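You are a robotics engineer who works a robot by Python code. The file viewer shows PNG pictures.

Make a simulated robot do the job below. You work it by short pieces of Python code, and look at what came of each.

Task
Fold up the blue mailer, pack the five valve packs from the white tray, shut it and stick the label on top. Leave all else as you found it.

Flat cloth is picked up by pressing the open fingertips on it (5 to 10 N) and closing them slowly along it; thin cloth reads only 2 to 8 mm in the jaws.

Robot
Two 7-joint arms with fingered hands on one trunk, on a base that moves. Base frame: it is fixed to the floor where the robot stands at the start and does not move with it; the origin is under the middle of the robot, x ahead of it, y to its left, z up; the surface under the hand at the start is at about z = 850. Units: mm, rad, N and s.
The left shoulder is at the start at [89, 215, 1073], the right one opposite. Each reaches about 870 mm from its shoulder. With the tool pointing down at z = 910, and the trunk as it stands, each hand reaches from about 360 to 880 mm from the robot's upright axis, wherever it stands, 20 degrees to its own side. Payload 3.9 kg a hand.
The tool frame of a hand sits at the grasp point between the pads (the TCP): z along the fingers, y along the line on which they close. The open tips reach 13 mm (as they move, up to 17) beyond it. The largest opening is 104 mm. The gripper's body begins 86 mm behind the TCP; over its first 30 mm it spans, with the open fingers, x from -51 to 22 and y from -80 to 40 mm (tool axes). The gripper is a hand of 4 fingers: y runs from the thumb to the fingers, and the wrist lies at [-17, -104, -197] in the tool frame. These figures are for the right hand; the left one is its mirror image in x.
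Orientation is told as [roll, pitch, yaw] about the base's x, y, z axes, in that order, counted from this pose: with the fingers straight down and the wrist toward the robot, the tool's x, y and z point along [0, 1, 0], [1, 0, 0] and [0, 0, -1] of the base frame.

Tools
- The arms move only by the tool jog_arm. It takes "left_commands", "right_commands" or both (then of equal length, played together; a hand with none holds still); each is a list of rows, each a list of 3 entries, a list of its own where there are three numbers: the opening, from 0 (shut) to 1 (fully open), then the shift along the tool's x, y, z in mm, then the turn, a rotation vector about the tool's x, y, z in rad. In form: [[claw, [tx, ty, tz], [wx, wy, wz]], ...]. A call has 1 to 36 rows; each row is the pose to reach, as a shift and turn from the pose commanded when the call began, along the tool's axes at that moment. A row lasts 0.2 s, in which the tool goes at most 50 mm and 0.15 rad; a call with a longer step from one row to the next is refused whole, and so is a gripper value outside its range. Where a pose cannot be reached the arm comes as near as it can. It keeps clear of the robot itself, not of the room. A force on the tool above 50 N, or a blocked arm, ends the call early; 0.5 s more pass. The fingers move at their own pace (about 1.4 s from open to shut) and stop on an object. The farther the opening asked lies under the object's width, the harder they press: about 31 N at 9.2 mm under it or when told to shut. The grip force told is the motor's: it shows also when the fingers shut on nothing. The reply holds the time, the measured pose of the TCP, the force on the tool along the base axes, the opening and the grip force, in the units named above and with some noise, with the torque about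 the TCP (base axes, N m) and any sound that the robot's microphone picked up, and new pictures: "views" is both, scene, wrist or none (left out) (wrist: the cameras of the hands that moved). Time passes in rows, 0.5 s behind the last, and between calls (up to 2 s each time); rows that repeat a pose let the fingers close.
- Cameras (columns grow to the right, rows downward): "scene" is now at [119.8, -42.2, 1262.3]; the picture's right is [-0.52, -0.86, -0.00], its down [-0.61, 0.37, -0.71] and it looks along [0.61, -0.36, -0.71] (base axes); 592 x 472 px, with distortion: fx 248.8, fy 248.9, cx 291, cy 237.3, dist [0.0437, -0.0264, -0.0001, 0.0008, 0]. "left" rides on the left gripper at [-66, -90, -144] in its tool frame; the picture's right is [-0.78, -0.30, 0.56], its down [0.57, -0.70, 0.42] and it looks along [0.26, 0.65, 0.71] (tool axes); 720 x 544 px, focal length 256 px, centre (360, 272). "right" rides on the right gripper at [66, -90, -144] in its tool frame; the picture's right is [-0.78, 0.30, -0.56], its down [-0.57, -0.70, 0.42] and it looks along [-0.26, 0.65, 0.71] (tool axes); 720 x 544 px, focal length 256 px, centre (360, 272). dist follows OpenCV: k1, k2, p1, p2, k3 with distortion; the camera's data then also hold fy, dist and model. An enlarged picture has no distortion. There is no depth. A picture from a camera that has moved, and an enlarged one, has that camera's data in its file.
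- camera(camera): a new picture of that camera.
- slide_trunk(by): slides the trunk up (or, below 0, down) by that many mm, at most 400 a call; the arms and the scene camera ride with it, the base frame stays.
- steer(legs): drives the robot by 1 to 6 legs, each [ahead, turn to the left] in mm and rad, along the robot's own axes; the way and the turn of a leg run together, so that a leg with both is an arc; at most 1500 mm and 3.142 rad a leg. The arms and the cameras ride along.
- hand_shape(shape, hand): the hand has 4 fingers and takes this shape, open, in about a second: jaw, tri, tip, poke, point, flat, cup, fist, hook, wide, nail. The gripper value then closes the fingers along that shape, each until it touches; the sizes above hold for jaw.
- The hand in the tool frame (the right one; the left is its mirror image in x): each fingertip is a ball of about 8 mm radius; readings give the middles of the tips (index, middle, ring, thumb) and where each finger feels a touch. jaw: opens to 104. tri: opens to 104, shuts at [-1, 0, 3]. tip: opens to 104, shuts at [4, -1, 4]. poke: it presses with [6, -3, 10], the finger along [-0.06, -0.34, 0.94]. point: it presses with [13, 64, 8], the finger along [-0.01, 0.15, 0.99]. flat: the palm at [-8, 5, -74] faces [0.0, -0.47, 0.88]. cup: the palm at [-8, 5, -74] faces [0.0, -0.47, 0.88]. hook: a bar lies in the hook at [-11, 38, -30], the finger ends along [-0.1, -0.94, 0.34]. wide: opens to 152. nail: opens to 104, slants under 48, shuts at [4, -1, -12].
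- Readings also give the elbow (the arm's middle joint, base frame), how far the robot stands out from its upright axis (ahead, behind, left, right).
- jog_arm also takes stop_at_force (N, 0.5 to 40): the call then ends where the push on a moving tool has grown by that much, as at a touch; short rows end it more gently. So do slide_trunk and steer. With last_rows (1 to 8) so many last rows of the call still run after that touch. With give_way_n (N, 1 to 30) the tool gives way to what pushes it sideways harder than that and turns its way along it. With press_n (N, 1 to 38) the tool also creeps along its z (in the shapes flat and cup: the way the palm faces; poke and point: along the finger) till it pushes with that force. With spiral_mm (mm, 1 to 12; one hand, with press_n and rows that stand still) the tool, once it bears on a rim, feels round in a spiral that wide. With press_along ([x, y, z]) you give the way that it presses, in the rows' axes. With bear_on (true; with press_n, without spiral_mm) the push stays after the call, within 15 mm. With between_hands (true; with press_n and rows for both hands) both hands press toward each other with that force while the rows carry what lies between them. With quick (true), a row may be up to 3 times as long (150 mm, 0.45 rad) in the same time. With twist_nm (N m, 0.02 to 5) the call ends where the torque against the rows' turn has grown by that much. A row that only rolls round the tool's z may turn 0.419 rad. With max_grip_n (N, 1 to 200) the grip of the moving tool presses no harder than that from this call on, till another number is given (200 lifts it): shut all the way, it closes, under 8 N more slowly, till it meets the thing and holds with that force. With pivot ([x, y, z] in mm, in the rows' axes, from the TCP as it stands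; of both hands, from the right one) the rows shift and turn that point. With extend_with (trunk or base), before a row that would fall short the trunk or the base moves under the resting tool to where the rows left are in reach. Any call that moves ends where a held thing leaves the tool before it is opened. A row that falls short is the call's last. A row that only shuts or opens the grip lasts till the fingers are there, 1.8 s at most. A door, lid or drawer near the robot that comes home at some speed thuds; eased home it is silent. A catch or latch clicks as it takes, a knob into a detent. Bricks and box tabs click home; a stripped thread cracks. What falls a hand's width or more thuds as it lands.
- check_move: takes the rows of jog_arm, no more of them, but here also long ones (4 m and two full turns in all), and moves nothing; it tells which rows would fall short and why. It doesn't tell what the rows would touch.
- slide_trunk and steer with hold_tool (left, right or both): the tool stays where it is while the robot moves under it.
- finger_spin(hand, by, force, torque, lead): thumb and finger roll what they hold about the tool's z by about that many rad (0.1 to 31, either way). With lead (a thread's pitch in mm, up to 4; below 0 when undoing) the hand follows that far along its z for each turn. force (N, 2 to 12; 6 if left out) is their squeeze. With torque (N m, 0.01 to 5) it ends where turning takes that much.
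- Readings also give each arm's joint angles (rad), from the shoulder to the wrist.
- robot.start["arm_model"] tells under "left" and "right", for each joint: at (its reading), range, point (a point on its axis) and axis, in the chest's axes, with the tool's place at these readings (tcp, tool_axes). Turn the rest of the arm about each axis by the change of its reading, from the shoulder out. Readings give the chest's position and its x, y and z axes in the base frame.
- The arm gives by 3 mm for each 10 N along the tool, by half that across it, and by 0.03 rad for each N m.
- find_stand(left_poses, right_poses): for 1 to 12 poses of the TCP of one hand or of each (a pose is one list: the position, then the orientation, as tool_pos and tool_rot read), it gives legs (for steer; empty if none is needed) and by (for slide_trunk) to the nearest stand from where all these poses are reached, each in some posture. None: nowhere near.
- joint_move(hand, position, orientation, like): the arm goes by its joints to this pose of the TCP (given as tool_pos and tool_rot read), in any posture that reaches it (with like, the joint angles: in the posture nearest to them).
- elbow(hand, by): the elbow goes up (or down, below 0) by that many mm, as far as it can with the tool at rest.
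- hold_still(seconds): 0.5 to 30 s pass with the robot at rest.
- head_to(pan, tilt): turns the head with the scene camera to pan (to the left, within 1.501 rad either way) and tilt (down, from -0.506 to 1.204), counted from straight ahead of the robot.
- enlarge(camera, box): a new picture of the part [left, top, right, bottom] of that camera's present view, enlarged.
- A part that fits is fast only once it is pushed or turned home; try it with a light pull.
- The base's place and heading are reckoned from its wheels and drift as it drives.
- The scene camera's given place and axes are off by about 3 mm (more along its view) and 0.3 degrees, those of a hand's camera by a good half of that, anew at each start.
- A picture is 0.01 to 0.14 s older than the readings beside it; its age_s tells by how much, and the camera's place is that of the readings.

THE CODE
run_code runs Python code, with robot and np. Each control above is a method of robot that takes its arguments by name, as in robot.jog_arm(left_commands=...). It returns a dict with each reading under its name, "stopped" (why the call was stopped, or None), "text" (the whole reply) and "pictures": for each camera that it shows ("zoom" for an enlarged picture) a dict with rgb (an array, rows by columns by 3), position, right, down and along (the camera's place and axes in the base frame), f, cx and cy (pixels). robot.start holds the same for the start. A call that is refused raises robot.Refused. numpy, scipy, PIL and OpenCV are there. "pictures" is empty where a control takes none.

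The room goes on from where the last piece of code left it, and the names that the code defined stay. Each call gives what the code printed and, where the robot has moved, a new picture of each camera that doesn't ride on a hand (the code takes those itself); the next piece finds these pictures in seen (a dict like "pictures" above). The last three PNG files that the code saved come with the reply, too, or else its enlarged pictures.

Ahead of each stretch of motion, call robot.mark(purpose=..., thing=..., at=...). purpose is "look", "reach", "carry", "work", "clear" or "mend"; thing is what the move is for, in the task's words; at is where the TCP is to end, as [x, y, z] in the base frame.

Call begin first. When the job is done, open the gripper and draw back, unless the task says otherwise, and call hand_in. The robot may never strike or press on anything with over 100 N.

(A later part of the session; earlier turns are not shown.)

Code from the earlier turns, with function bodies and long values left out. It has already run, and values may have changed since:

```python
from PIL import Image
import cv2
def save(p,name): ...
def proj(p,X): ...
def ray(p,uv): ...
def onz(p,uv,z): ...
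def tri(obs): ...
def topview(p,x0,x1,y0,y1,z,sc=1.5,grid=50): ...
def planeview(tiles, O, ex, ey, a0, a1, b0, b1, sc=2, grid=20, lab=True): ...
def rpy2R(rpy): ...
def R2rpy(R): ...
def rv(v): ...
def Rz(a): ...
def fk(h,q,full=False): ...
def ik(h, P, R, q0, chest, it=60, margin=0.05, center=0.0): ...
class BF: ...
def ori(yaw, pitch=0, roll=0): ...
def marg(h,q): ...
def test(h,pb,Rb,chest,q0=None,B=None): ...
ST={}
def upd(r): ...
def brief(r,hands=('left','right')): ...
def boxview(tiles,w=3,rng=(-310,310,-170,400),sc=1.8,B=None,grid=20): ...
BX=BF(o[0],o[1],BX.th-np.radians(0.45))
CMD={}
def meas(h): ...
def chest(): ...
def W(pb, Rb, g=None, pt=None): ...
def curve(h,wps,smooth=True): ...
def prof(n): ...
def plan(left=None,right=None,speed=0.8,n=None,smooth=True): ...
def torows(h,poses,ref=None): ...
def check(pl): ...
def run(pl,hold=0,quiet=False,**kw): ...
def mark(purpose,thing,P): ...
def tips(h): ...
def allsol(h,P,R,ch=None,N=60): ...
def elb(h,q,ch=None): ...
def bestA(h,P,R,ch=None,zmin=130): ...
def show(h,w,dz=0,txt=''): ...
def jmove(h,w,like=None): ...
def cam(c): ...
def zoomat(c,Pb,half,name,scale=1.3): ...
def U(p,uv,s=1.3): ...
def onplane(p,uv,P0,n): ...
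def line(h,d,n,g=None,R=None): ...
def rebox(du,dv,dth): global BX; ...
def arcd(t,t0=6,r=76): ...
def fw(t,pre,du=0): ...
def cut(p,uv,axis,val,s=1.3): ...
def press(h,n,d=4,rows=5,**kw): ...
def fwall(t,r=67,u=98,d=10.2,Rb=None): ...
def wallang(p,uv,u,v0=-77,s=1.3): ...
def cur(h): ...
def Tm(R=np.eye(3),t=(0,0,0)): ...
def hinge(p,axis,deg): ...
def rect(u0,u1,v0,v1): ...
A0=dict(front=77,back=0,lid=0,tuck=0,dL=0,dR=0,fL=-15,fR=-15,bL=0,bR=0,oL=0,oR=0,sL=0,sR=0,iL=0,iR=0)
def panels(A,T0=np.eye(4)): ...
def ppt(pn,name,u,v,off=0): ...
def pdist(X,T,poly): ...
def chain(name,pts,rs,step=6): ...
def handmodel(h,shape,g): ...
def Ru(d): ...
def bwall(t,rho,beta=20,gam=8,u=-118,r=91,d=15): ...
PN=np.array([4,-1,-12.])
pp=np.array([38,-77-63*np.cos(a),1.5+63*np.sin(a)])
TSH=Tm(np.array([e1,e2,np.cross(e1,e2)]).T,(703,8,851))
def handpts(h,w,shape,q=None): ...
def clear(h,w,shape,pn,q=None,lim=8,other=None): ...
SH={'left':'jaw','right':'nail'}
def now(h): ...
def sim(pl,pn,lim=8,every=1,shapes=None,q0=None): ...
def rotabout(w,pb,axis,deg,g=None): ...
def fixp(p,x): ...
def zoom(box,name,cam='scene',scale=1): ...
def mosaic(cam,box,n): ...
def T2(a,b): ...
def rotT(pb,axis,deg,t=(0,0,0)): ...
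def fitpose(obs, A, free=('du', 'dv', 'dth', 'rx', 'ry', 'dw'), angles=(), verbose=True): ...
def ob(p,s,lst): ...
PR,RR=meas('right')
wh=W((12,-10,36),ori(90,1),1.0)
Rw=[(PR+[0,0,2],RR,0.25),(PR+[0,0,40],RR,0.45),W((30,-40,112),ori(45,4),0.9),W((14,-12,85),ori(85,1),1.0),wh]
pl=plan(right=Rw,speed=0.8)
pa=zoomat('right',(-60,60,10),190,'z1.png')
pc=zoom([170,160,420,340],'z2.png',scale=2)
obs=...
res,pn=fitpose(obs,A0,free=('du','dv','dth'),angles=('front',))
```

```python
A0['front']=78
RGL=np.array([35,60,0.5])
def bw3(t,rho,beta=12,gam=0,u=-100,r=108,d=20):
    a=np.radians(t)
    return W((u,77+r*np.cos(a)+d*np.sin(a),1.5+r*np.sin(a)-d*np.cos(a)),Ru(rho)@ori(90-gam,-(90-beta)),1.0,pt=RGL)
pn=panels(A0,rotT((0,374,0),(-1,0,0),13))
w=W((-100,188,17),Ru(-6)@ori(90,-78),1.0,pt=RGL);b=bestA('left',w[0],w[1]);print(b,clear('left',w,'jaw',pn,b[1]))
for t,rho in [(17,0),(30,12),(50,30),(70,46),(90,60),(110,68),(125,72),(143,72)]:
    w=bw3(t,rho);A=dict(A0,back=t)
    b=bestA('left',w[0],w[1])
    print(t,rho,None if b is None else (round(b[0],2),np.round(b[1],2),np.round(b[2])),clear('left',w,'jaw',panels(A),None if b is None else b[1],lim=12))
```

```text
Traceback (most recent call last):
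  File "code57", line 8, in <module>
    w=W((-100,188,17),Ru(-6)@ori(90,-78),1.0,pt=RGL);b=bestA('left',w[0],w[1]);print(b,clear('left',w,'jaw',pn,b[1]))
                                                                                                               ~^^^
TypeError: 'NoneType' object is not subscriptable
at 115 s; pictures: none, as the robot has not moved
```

```python
def chalt(fw=0,turn=0,dz=0):
    c=chest();R=Rz(np.radians(turn))@c[1];return (c[0]+R[:,0]*fw+[0,0,dz],R)
def rep(h,w,shape,pn,ch=None,lim=10,txt=''):
    b=bestA(h,w[0],w[1],ch)
    print(txt,None if b is None else (round(b[0],2),np.round(b[1],2).tolist()),clear(h,w,shape,pn,None,lim))
IXT=np.array([-11,50,6.4])
pn=panels(A0,rotT((0,374,0),(-1,0,0),12))
for ch,nm in((chalt(),'now'),(chalt(30,-8),'moved'),(chalt(50,-12),'moved2')):
    rep('left',W((-100,188,17),Ru(-6)@ori(90,-78),1.0,pt=RGL),'jaw',pn,ch,txt=nm+' jaw')
    rep('left',W((-100,180,16),Ru(-8)@ori(90,-72),1.0,pt=IXT),'tip',pn,ch,txt=nm+' tip')
    rep('right',rotabout(W(pp,ori(0,13),0,pt=PN),(0,374,0),(-1,0,0),14),'nail',pn,ch,txt=nm+' lift')
    rep('right',W((225,-25,13),ori(80,0),0.6),'nail',pn,ch,txt=nm+' flap hold')
```

```text
now jaw None dL/middle2:-12 dL/index2:-12 dL/ring:-10 dL/index1:-9 dL/middle1:-7 dL/index0:1 lid/index0:3
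now tip (np.float64(0.75), [1.08, 0.51, -0.92, 0.78, 1.75, -1.24, 2.07]) bL/ring:-8 bL/middle1:-4 bL/middle2:-4 dL/index2:-2 table/index0:-0 dL/middle1:2 dL/index1:2
now lift (np.float64(0.28), [0.35, 0.47, -0.56, 2.24, 0.27, -1.68, 0.66]) front/thumb0:-5 front/index0:3
now flap hold (np.float64(0.78), [0.93, 1.04, -1.13, 1.29, 2.08, -1.12, -1.43]) iR/thumb2:-18 oR/middle2:-12 oR/ring:-12 oR/index2:-10 sR/ring:-10 iR/ring:-4 sR/middle2:-2
moved jaw (np.float64(0.84), [0.95, 0.75, -0.85, 0.9, 1.88, -1.17, 2.0]) dL/middle2:-12 dL/index2:-12 dL/ring:-10 dL/index1:-9 dL/middle1:-7 dL/index0:1 lid/index0:3
moved tip (np.float64(0.81), [1.04, 0.99, -1.22, 1.28, 2.05, -0.98, 2.19]) bL/ring:-8 bL/middle1:-4 bL/middle2:-4 dL/index2:-2 table/index0:-0 dL/middle1:2 dL/index1:2
moved lift (np.float64(0.3), [0.43, 0.39, -0.71, 2.22, 0.25, -1.69, 0.68]) front/thumb0:-5 front/index0:3
moved flap hold (np.float64(0.86), [0.98, 0.9, -1.15, 1.31, 2.0, -1.13, -1.38]) iR/thumb2:-18 oR/middle2:-12 oR/ring:-12 oR/index2:-10 sR/ring:-10 iR/ring:-4 sR/middle2:-2
moved2 jaw (np.float64(0.91), [0.79, 0.96, -0.82, 1.17, 1.92, -1.1, 2.08]) dL/middle2:-12 dL/index2:-12 dL/ring:-10 dL/index1:-9 dL/middle1:-7 dL/index0:1 lid/index0:3
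moved2 tip (np.float64(0.78), [0.95, 1.18, -1.21, 1.47, 2.07, -0.91, 2.22]) bL/ring:-8 bL/middle1:-4 bL/middle2:-4 dL/index2:-2 table/index0:-0 dL/middle1:2 dL/index1:2
moved2 lift (np.float64(0.3), [0.46, 0.34, -0.79, 2.22, 0.23, -1.7, 0.68]) front/thumb0:-5 front/index0:3
moved2 flap hold (np.float64(0.88), [1.01, 0.84, -1.17, 1.35, 1.97, -1.12, -1.35]) iR/thumb2:-18 oR/middle2:-12 oR/ring:-12 oR/index2:-10 sR/ring:-10 iR/ring:-4 sR/middle2:-2
at 115 s; pictures: none, as the robot has not moved
```

```python
mark('mend','blue mailer back wall (stand for a deeper reach)',BX.p([-200,205,75]))
r=upd(robot.steer(legs=[[28,-0.175]],hold_tool='both'));CMD['left']=CMD['right']=None;brief(r);print(ST['robot x, y, heading'])
r=upd(robot.hand_shape(shape='jaw',hand='left'));SH['left']='jaw';print(ST['left_fingertips'])
TS=mosaic('scene',[130,175,400,340],(2,2))
Image.fromarray(boxview(TS,3.3,(-310,310,-200,420),2,grid=20)).save('t2.png')
TRr=mosaic('right',[0,0,480,544],(2,2))
Image.fromarray(boxview(TRr,3.3,(-300,200,-160,100),2.8,grid=20)).save('t0.png')
```

```text
t 117.4 stopped: None
  left box [-121.2  146.4   71. ] F [ 0.2 -0.1  0.1] open 95.6 grip 0.0 q [ 0.36  0.51 -0.08  1.59  1.05 -1.56  2.24]
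  right box [ 11.8 -10.8  35.6] F [0.2 0.1 0.3] open 102.4 grip 0.0 q [ 0.77  0.34 -0.75  1.44  1.36 -1.42 -1.08]
[92.7, -55.6, -0.679]
[[-11.8, 56.0, 4.0], [11.6, 55.4, 4.5], [34.2, 52.1, 2.6], [0.1, -59.6, 0.9]]
at 122 s; pictures: scene, t2.png, t0.png
```

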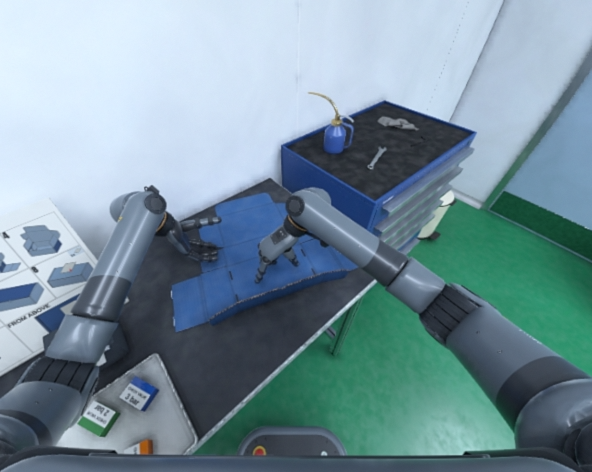

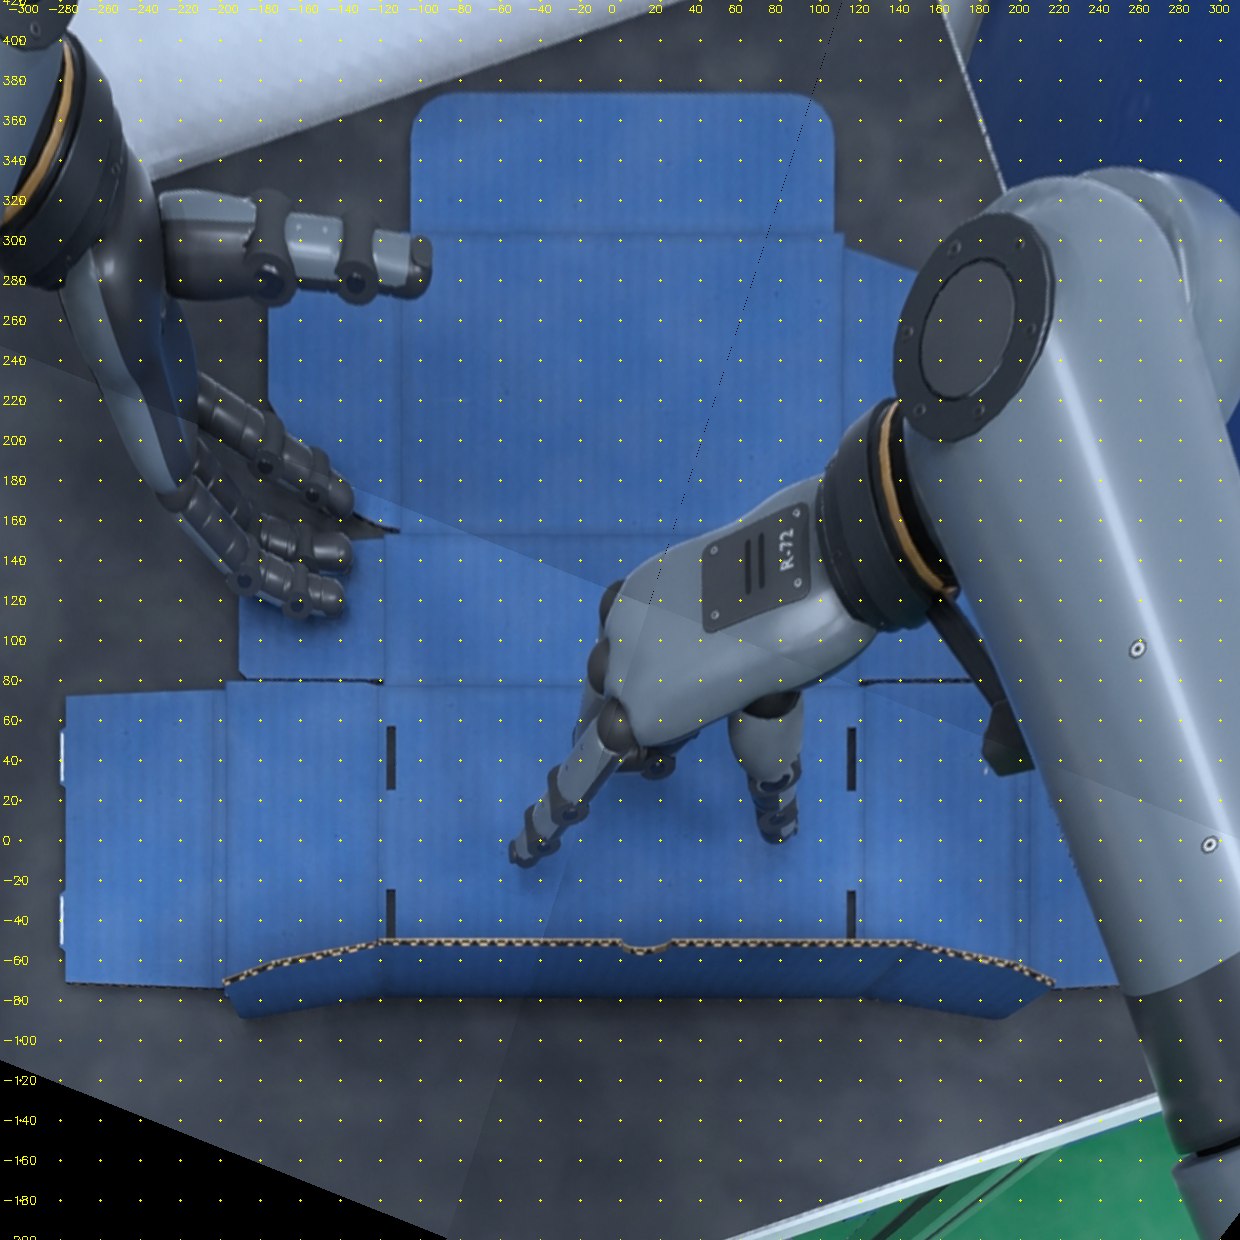

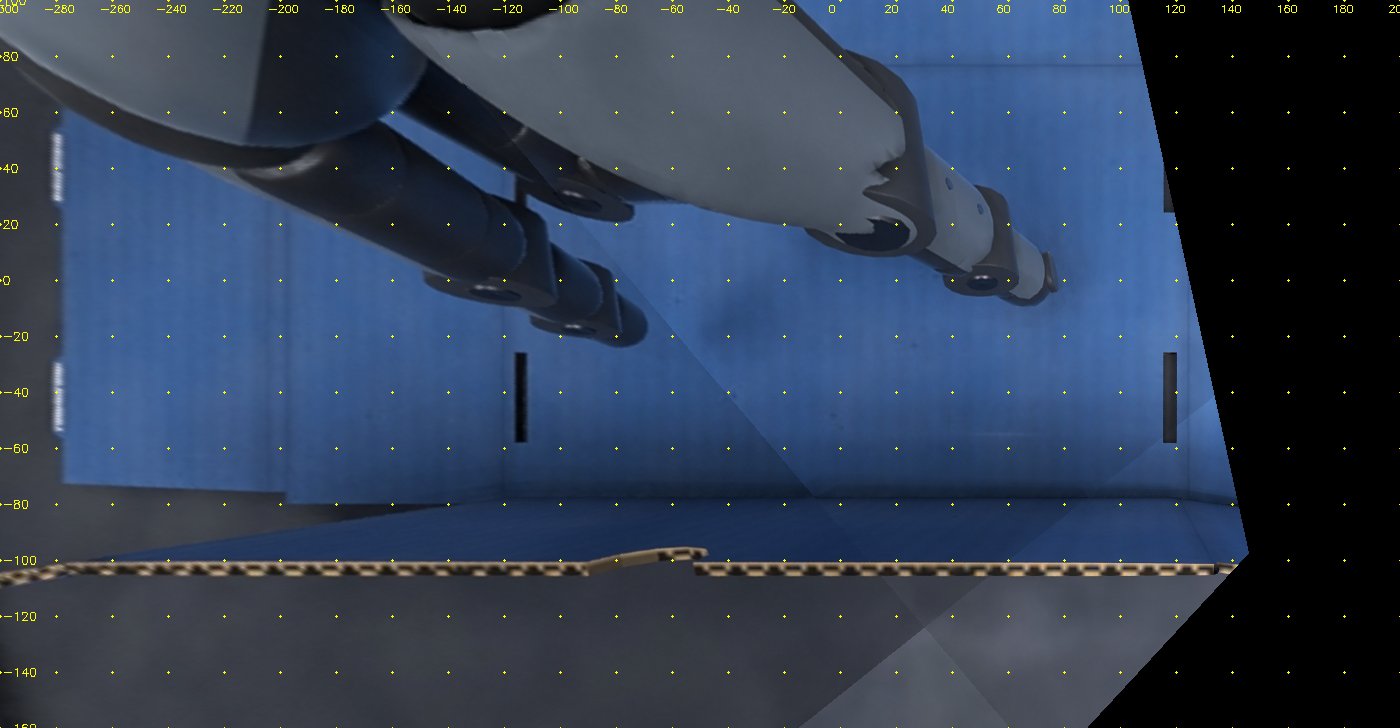

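```python
rebox(0.7,-0.5,0)
RGL=np.array([34.2,54,2.5])
Rb=Ru(-5)@ori(90,-80)
wl0=W((-202,189,19),Rb,1.0,pt=RGL)
a=np.radians(78);pp=np.array([36,-77-62*np.cos(a),1.5+62*np.sin(a)]);wp=W(pp,ori(0,12),0.2,pt=PN)
Rw=[W((14,-12,80),ori(80,1),0.8),W((28,-55,100),ori(35,6),0.45),W((pp[0],-92,88),ori(4,11),0.38,pt=PN),wp]
Lw=[W((-175,150,26),Ru(-3)@ori(88,-74),1.0,pt=RGL),wl0]
pl=plan(left=Lw,right=Rw,speed=0.8)
pl['right'].append((wp[0],wp[1],0.0));pl['left'].append(pl['left'][-1])
sim(pl,panels(A0),lim=6);check(pl)
```

```text
BX [ 541.52439959 -340.21021145  850.        ] -16.91
0 l bL/middle0:4 bL/ring:4 bL/index0:5 table/index0:6  
1 l bL/middle0:4 bL/ring:5  
2 l bL/middle0:6  
12 l table/index0:6  
13 l table/index0:4  
14 l table/index0:3 table/middle0:5  
15 l table/index0:2 table/middle0:4 sheet/wrist:5 sheet/fore:5 table/index1:6 table/ring:6  
16 l table/index0:1 table/middle0:3 sheet/wrist:4 sheet/fore:5 table/index1:5 table/ring:5  
16 r front/middle0:4 front/ring:5 front/middle1:5  
17 l table/index0:1 table/middle0:3 sheet/wrist:4 sheet/fore:5 table/index1:5 table/ring:5  [ 0.67  0.84 -0.42  0.99  1.71 -1.35  1.88]
17 r front/thumb0:-3 front/index0:-2 front/middle0:4 front/ring:5 front/middle1:5  [ 0.16  0.57 -0.95  2.15 -0.15 -1.12  0.84]
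rows [18, 18]
every row is in reach
left fingertips at the last pose, as now bent (base frame): [[824.0, -219.0, 863.0], [802.0, -211.0, 861.0], [781.0, -200.0, 863.0], [818.0, -234.0, 978.0]]
right fingertips at the last pose, as now bent (base frame): [[504.0, -358.0, 910.0], [431.0, -360.0, 946.0], [420.0, -377.0, 953.0], [390.0, -336.0, 888.0]]
at 125 s; pictures: scene
```

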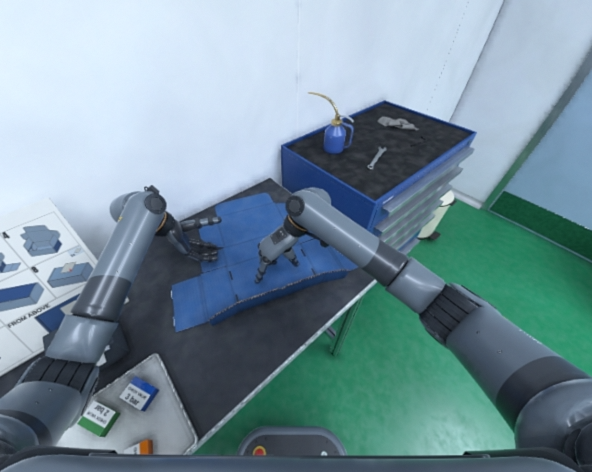

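```python
def overlay(p,name,hands=('left','right'),pn=None,scale=2,ws=None):
    im=cv2.resize(p['rgb'],None,fx=scale,fy=scale,interpolation=cv2.INTER_CUBIC)
    for h in hands:
        nm,X,r=now(h);uv=proj(p,X)*scale;d=(X-p['position'])@p['along']
        for a,b,c in zip(uv,r,d):
            if c>30: cv2.circle(im,(int(a[0]),int(a[1])),int(b*p['f']/c*scale),(255,200,0),1)
    if pn:
        for k,(T,poly) in pn.items():
            X=np.array([BX.p((T@[a,b,1.5,1])[:3]) for a,b in poly])
            if ((X-p['position'])@p['along']).min()<10: continue
            uv=(proj(p,X)+0.5)*scale-0.5
            cv2.polylines(im,[np.int32(np.round(uv*8))],True,(255,80,80),1,cv2.LINE_AA,3)
    X=np.array([(TSH@[a,b,1.5,1])[:3] for a,b in rect(0,425,0,305)])
    if ((X-p['position'])@p['along']).min()>10: cv2.polylines(im,[np.int32(proj(p,X)*scale)],True,(0,255,0),1)
    Image.fromarray(im).save(name)
pc=zoom([40,150,380,360],'z2.png');overlay(pc,'z2.png',pn=panels(A0))
```

```text
at 127 s; pictures: z2.png
```

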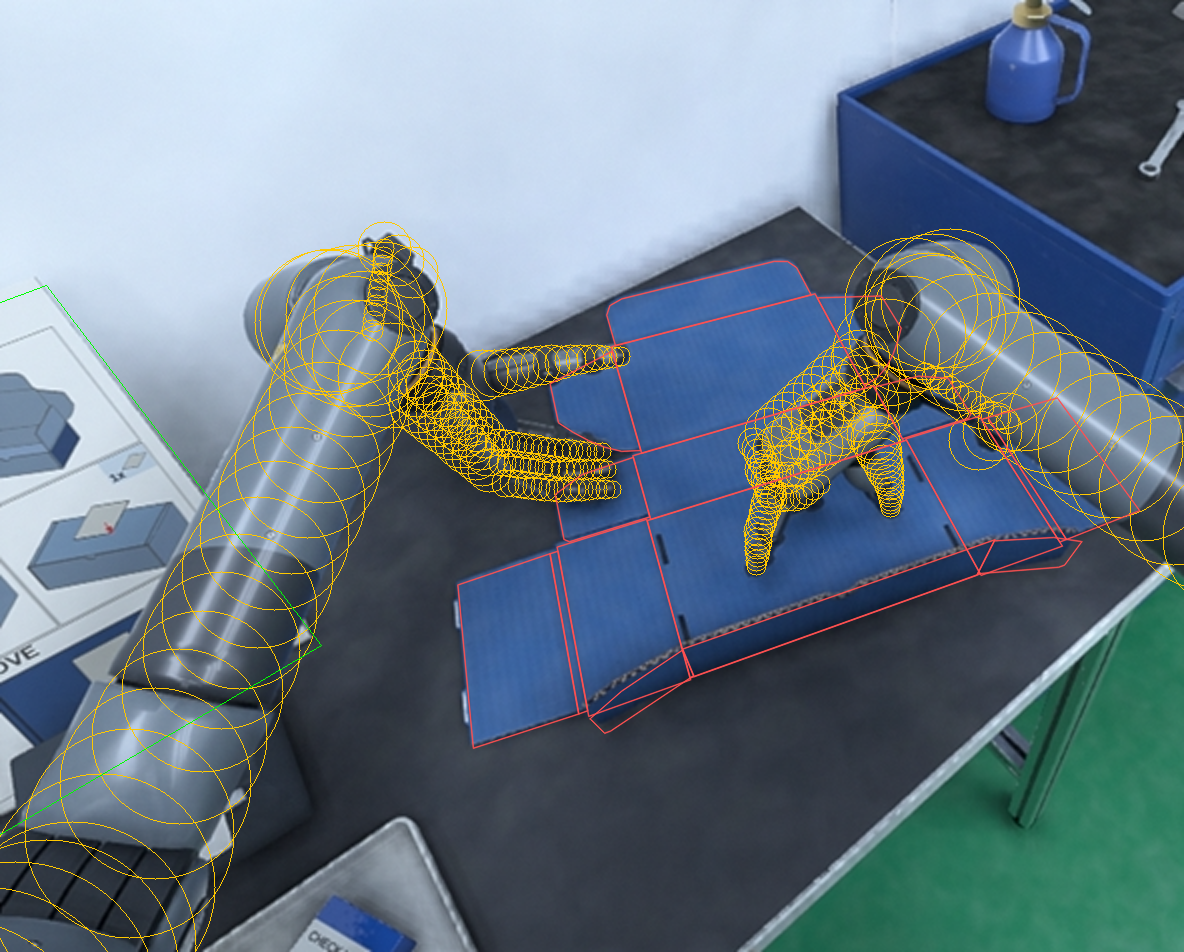

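```python
A0.update(front=79,fL=-9,fR=-12)
Rb=Ru(-5)@ori(90,-78)
wl0=W((-190,189,20),Rb,1.0,pt=RGL)
Lw=[W((-170,150,26),Ru(-3)@ori(88,-74),1.0,pt=RGL),wl0]
pl=plan(left=Lw,right=Rw,speed=0.8)
pl['right'].append((wp[0],wp[1],0.0));pl['left'].append(pl['left'][-1])
mark('mend','blue mailer front wall (pinch again)',wp[0])
r=run(pl,max_grip_n=8)
print(ST['left_fingertips'],tips('left'))
Rpinch=(*meas('right'),0.0)
pl=plan(right=[rotabout(Rpinch,(0,374,0),(-1,0,0),a) for a in(5,10,15)],speed=0.45);check(pl)
```

```text
t 133.1 stopped: None
  > left joints allow a turn about the tool's z of: [2.269, -0.175]
  > right joints allow a turn about the tool's z of: [0.873, -5.411]
  left box [-172.3  226.4   71.1] F [ 9.3 -9.9 -2.7] open 95.4 grip 0.0 q [ 0.6   0.57 -0.    1.07  1.2  -1.52  1.93]
  right box [ 40.  -88.2  51. ] F [0.8 0.5 1.8] open 1.9 grip 8.0 q [-0.01  0.36 -0.81  2.13 -0.2  -1.11  0.58]
     right_touch [[10.3, 1.9, -8.7], None, None, [-0.9, -1.4, -12.1]]
[[-11.5, 57.3, 3.8], [10.8, 59.8, 4.3], [34.5, 60.0, 0.5], [0.1, -59.6, 0.9]] [[-181.84762555  235.0776159    13.9620456 ]
 [-181.53193277  212.68403076   12.4728571 ]
 [-184.85571112  188.97947215   14.26628929]
 [-157.90854593  229.33785164  128.8644197 ]]
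rows [8]
every row is in reach
right fingertips at the last pose, as now bent (base frame): [[485.0, -356.0, 1031.0], [471.0, -371.0, 1075.0], [463.0, -389.0, 1082.0], [468.0, -358.0, 1033.0]]
at 133 s; pictures: scene
```

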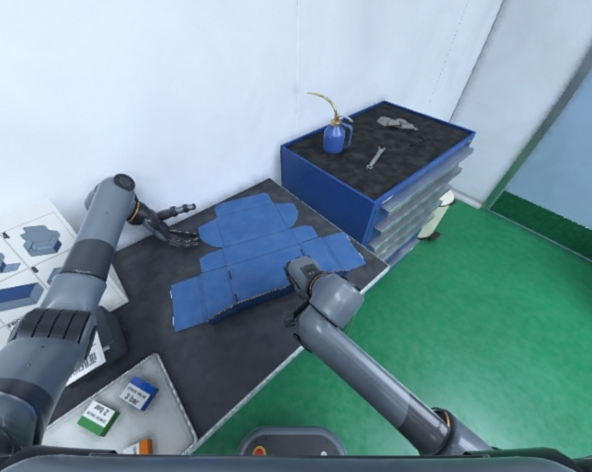

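```python
pc=zoom([10,150,230,340],'z1.png',scale=2)
overlay(pc,'z2.png',hands=('left',))
print(ST['left_torque'],ST['left_force'],ST['left_elbow'],meas('left')[0])
print(clear('left',(*meas('left'),1.0),'jaw',{},np.array(ST['left_joint angles']),lim=40))
c=chest();print(np.round(c[0]+fk('left',np.array(ST['left_joint angles']),True)[2]@c[1].T))
```

```text
[0.41, -1.37, 0.68] [-12.2, -6.0, -2.7] [521.7, 61.8, 1081.6] [ 808.3 -241.2  921.1]
table/index0:4 table/middle0:5 table/ring:6 table/index1:8 table/middle1:10 table/index2:16 table/middle2:17
[[ 241.   22. 1258.]
 [ 293.   68. 1262.]
 [ 357.   72. 1203.]
 [ 521.   62. 1082.]
 [ 622.   13. 1072.]
 [ 845.  -77. 1068.]
 [ 833. -110. 1025.]]
at 135 s; pictures: z1.png, z2.png
```

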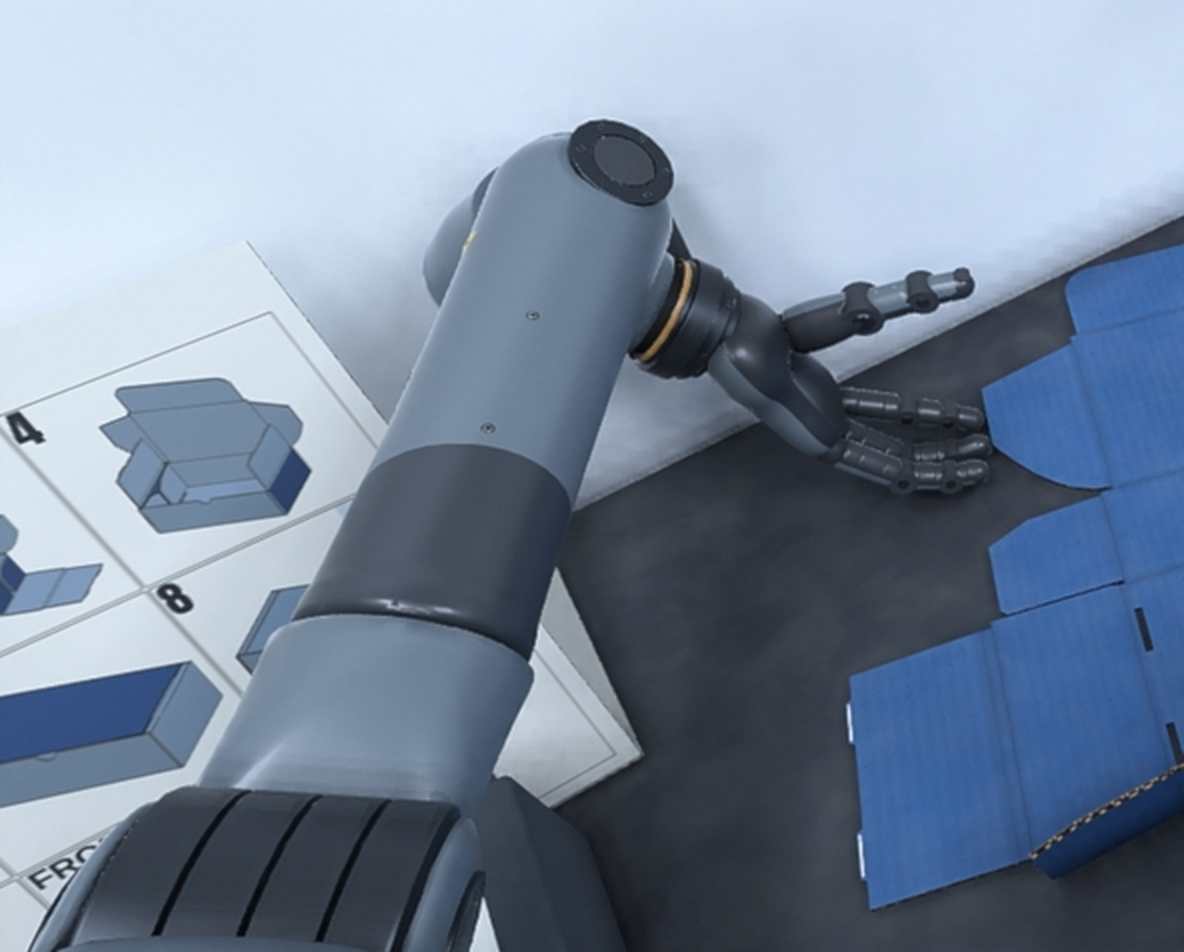

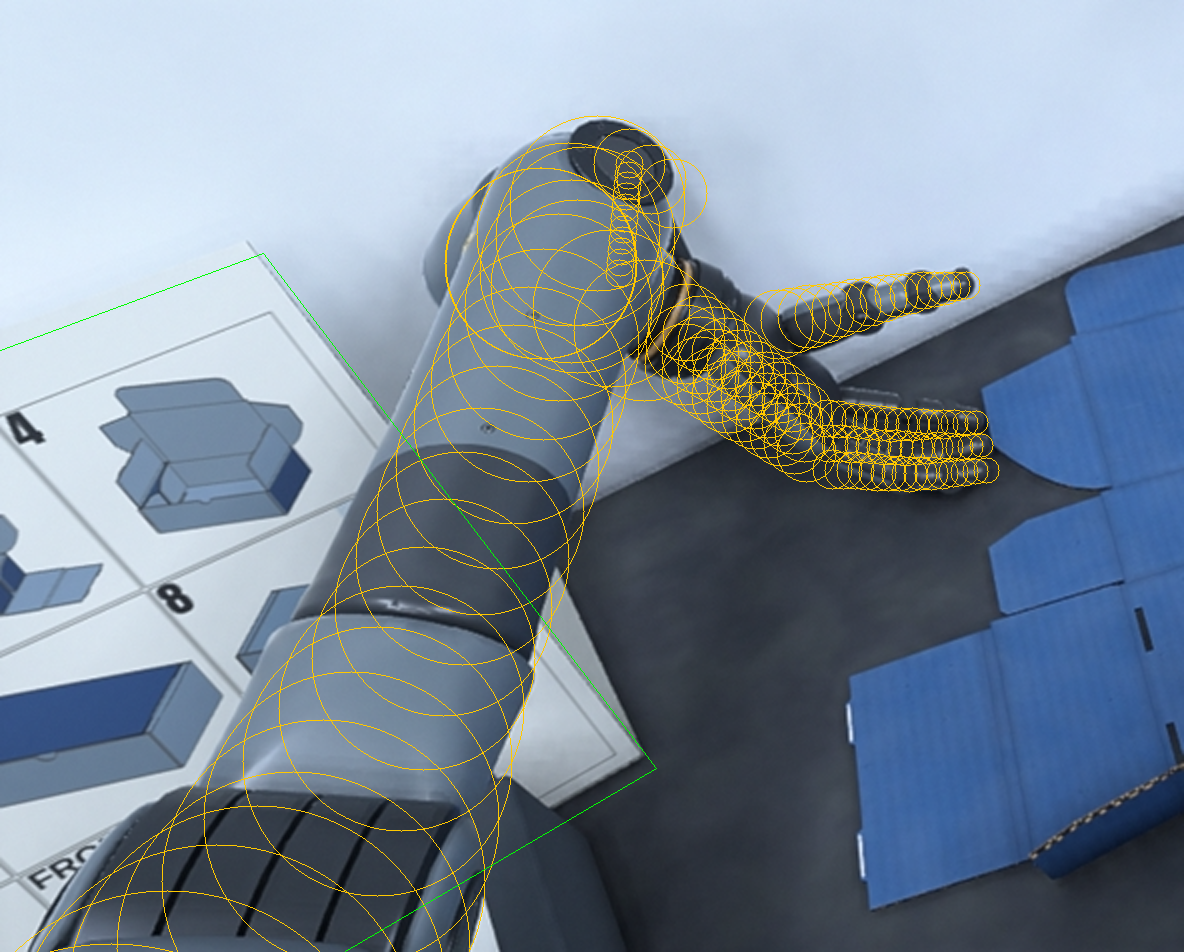

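```python
RGL=np.array([34.5,59,1])
Rb=Ru(1)@ori(90,-78)
wl0=W((-190,181,12.5),Rb,1.0,pt=RGL)
CMD['left']=W((-190,189,20),Ru(-5)@ori(90,-78),1.0,pt=(34.2,54,2.5))
mark('mend','left hand camera off the back wall',wl0[0])
r=run(plan(left=[wl0],speed=0.4))
print(tips('left'),meas('left')[0]+meas('left')[1]@[-66,-90,-144])
_clear=clear
def clear(h,w,shape,pn,q=None,lim=8,other=None):
    nm,X,r=handpts(h,w,shape,q);d=(915-0.06*X[:,1])-X[:,0]-r-8
    t=_clear(h,w,shape,pn,q,lim,other)
    return t+(f' WALL/{nm[d.argmin()]}:{d.min():.0f}' if d.min()<lim else '')
print(clear('left',wl0,'jaw',{},lim=30))
```

```text
Traceback (most recent call last):
  File "code64", line 7, in <module>
    r=run(plan(left=[wl0],speed=0.4))
          ~~~~^^^^^^^^^^^^^^^^^^^^^^
  File "code14", line 38, in plan
    cs={h:curve(h,w,smooth) for h,w in(('left',left),('right',right)) if w}
          ~~~~~^^^^^^^^^^^^
  File "code14", line 18, in curve
    P0,R_0=cur(h); Ps=[P0];Rs=[R_0];gs=[G[h]]
    ^^^^^^
ValueError: too many values to unpack (expected 2)
at 135 s; pictures: none, as the robot has not moved
```

```python
CMD['left']=CMD['left'][:2]
r=run(plan(left=[wl0],speed=0.4))
print(tips('left'),meas('left')[0]+meas('left')[1]@[-66,-90,-144])
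_clear=clear
def clear(h,w,shape,pn,q=None,lim=8,other=None):
    nm,X,r=handpts(h,w,shape,q);d=(922-0.06*X[:,1])-X[:,0]-r
    t=_clear(h,w,shape,pn,q,lim,other)
    return t+(f' WALL/{nm[d.argmin()]}:{d.min():.0f}' if d.min()<lim else '')
print(clear('left',wl0,'jaw',{},lim=30))
```

```text
t 138.7 stopped: None
  > left joints allow a turn about the tool's z of: [2.269, -0.524]
  left box [-174.2  213.1   71.3] F [ 0.1  0.2 -0.1] open 102.8 grip 0.0 q [ 0.51  0.56  0.03  1.21  1.2  -1.5   1.92]
  right box [ 39.4 -87.   51.7] F [-0.5  0.4  0.5] open 1.1 grip 7.9 q [-0.01  0.36 -0.81  2.13 -0.2  -1.12  0.58]
     right_touch [[10.0, 2.8, -9.2], None, None, [-0.8, -0.6, -12.2]]
[[-182.40680981  225.42405499   14.62956965]
 [-182.4627748   203.16241249   11.76493338]
 [-186.24859115  179.46070929   12.02350603]
 [-160.58421706  212.16164366  130.2434654 ]] [ 893.28660813 -137.4483721  1040.18078678]
table/ring:3 table/middle0:4 table/index0:4 table/middle1:8 table/index1:9 sheet/wrist:13 table/middle2:15 WALL/cam0:4
at 139 s; pictures: scene
```

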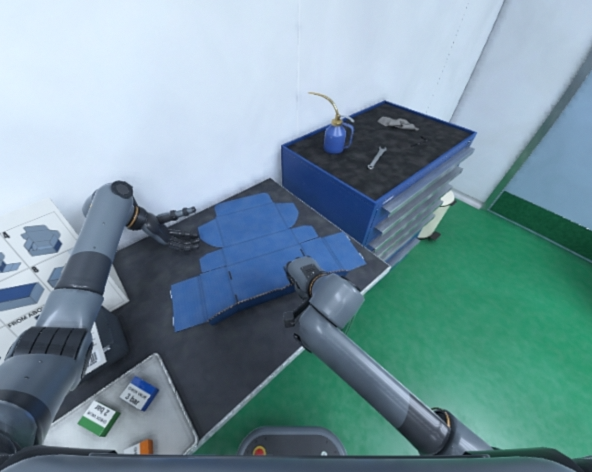

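```python
wl0=W((-197,181,12.5),Rb,1.0,pt=RGL)
plR=plan(right=[rotabout(Rpinch,(0,374,0),(-1,0,0),a) for a in(5,10,15.5)],speed=0.45)
n=len(plR['right']);plL=plan(left=[wl0],n=2)
pl={'left':plL['left']+[wl0]*(n-1),'right':[Rpinch]+plR['right']}
mark('work','blue mailer (tilt it up by the front wall)',pl['right'][-1][0])
r=run(pl,max_grip_n=8)
pa=zoomat('left',(-110,190,35),150,'z1.png');pc=zoom([130,160,390,340],'z2.png',scale=2)
```

```text
t 141.5 stopped: None
  > left joints allow a turn about the tool's z of: [2.269, -0.524]
  > right joints allow a turn about the tool's z of: [0.524, -4.014]
  left box [-188.   216.    71.6] F [-0.8  0.3  2.1] open 102.8 grip 0.0 q [ 0.5   0.58  0.04  1.19  1.21 -1.51  1.89]
     left_touch [None, [11.3, 73.7, -9.7], None, None]
  right box [ 39.3 -57.2 172.8] F [ 0.   0.6 -1.1] open 0.1 grip 8.2 q [ 0.46  0.24 -0.67  2.14  0.22 -1.77  0.57]
     right_touch [[5.1, 1.1, -8.5], None, None, [1.0, -1.0, -14.6]]
at 142 s; pictures: scene, z1.png, z2.png
```

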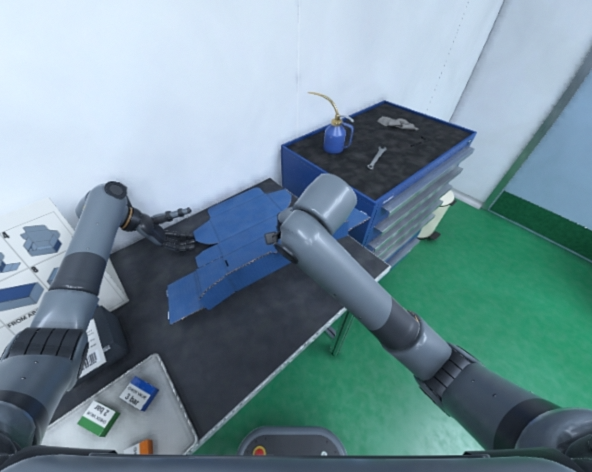

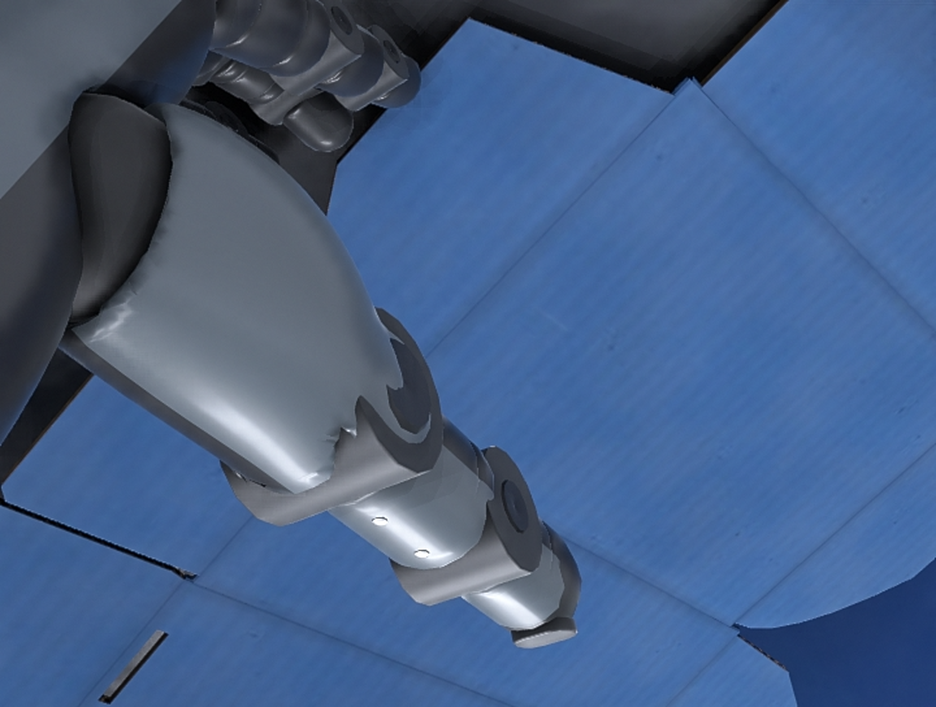

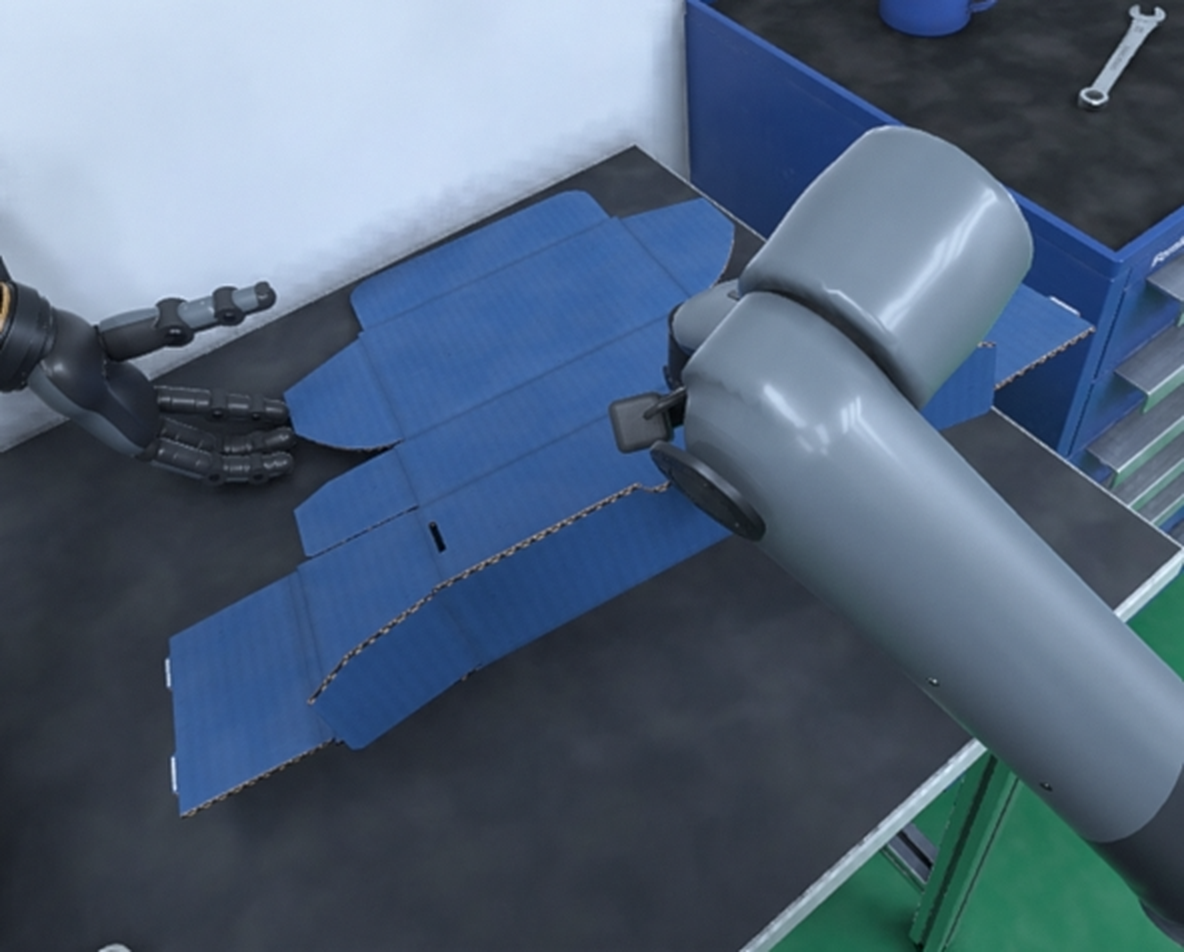

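```python
obs=ob(pc,2,[((170,638),'iL',(-278,71.5),1.5),((181,814),'iL',(-278,-71.5),1.5),((1091,327),'iR',(278,-71.5),1.5),((432,522),'base',(-115,56.7),1.5),((442,551),'base',(-115,25),1.5),((614,216),'lid',(110.5,304),1.5),((357,333),'lid',(-110.5,304),1.5),((402,441),'lid',(-110.5,156),1.5),((438,589),'front',(-118.5,-153),0),((637,486),'front',(-10.5,-153),0),((703,199),'dR',(176,274),1.5)])+ob(pa,1.3,[((470,19),'dL',(-176,274),1.5),((339,163),'dL',(-176,219),1.5),((690,79),'lid',(-110.5,304),1.5),((737,626),'lid',(110.5,156),1.5),((164,632),'base',(-115,56.7),1.5),((104,701),'base',(-115,25),1.5)])
res,pn=fitpose(obs,A0,angles=('back','front','lid'))
for nm,pt in [('dL',(-176,219)),('dL',(-176,274)),('dL',(-153,186)),('lid',(-110,156)),('bL',(-191,135)),('iL',(-278,72)),('tuck',(-90,374)),('tuck',(90,374)),('front',(36,-139)),('base',(0,85))]: print(nm,pt,np.round(ppt(pn,nm,*pt,-1.5),1))
print(tips('left'),tips('right')[[0,3]],ST['right_torque'])
```

```text
{'du': 2.0, 'dv': 13.25, 'dth': 5.69, 'rx': -16.42, 'ry': -7.92, 'dw': 92.74, 'back': 2.49, 'front': 74.22, 'lid': 2.65} res [-0.3 -0.4 -0.1  0.4  1.8 -0.  -0.2 -0.3  0.9 -0.5  0.7 -0.4  0.9  0.2
  1.1 -2.8 -1.6  0.6  1.9 -1.1 -1.1 -1.7 -0.  -1.1 -0.8  0.7 -0.5 -1.4
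 -1.4 -1.3 -1.8 -0.7 -1.5 -0.4]
dL (-176, 219) [-189.2  204.3   15.9]
dL (-176, 274) [-194.1  258.     5.2]
dL (-153, 186) [-163.6  174.7   25.5]
lid (-110, 156) [-118.6  150.5   37.2]
bL (-191, 135) [-196.5  120.6   31.1]
iL (-278, 72) [-276.9   49.4   34.7]
tuck (-90, 374) [-118.5  365.8   -2.7]
tuck (90, 374) [ 58.6 387.   21.7]
front (36, -139) [ 34.7 -57.4 182.2]
base (0, 85) [-4.4 94.6 68.8]
[[-195.9460997   228.79141041   14.99724555]
 [-195.98768703  206.55270487   11.95944263]
 [-199.77036392  182.84916686   12.01978668]
 [-174.5474779   214.63364686  130.58421158]] [[ 31.38425609 -49.22188999 184.99326342]
 [ 39.53283681 -62.9982937  186.3539004 ]] [0.02, -0.03, -0.01]
at 142 s; pictures: none, as the robot has not moved
```

```python
wl0=W((-213,172,14.5),Rb,1.0,pt=RGL)
wr=(*meas('right'),0.0);pc0=(35,-56,186)
wr=rotabout(rotabout(wr,pc0,(0,np.cos(0.3),-np.sin(0.3)),12),pc0,(0,0,1),-5)
plR=plan(right=[wr],speed=0.4);n=len(plR['right'])
pl={'left':plan(left=[wl0],n=3)['left']+[wl0]*(n-1),'right':[(*meas('right'),0.0)]*2+plR['right']}
print(clear('left',wl0,'jaw',{},np.array(ST['left_joint angles']),lim=30));check(pl)
mark('mend','blue mailer (level it in the pinch)',wr[0])
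r=run(pl,max_grip_n=8)
pa=zoomat('left',(-110,190,35),150,'z1.png');pc=zoom([130,160,390,340],'z2.png',scale=2)
```

```text
sheet/wrist:-12 sheet/fore:5 table/ring:5 table/middle0:6 table/index0:6 table/middle1:10 table/index1:11 WALL/cam0:5
rows [9, 9]
every row is in reach
left fingertips at the last pose, as now bent (base frame): [[812.0, -202.0, 866.0], [790.0, -196.0, 862.0], [768.0, -185.0, 863.0], [792.0, -220.0, 981.0]]
right fingertips at the last pose, as now bent (base frame): [[484.0, -357.0, 1035.0], [466.0, -380.0, 1075.0], [456.0, -397.0, 1079.0], [468.0, -359.0, 1035.0]]
t 143.5 stopped: None
  > left joints allow a turn about the tool's z of: [2.269, -0.524]
  > right joints allow a turn about the tool's z of: [0.524, -4.014]
  left box [-202.5  208.2   71.9] F [ 0.1  0.3 -0.1] open 102.8 grip 0.1 q [ 0.46  0.6   0.06  1.24  1.22 -1.53  1.9 ]
  right box [ 37.4 -59.7 171.9] F [ 0.9 -1.2 -0.9] open 0.1 grip 7.8 q [ 0.39  0.24 -0.61  2.18  0.28 -1.72  0.74]
     right_touch [[5.2, 0.5, -10.3], None, [-34.3, 9.5, -30.2], [0.7, -1.2, -13.2]]
at 144 s; pictures: scene, z1.png, z2.png
```

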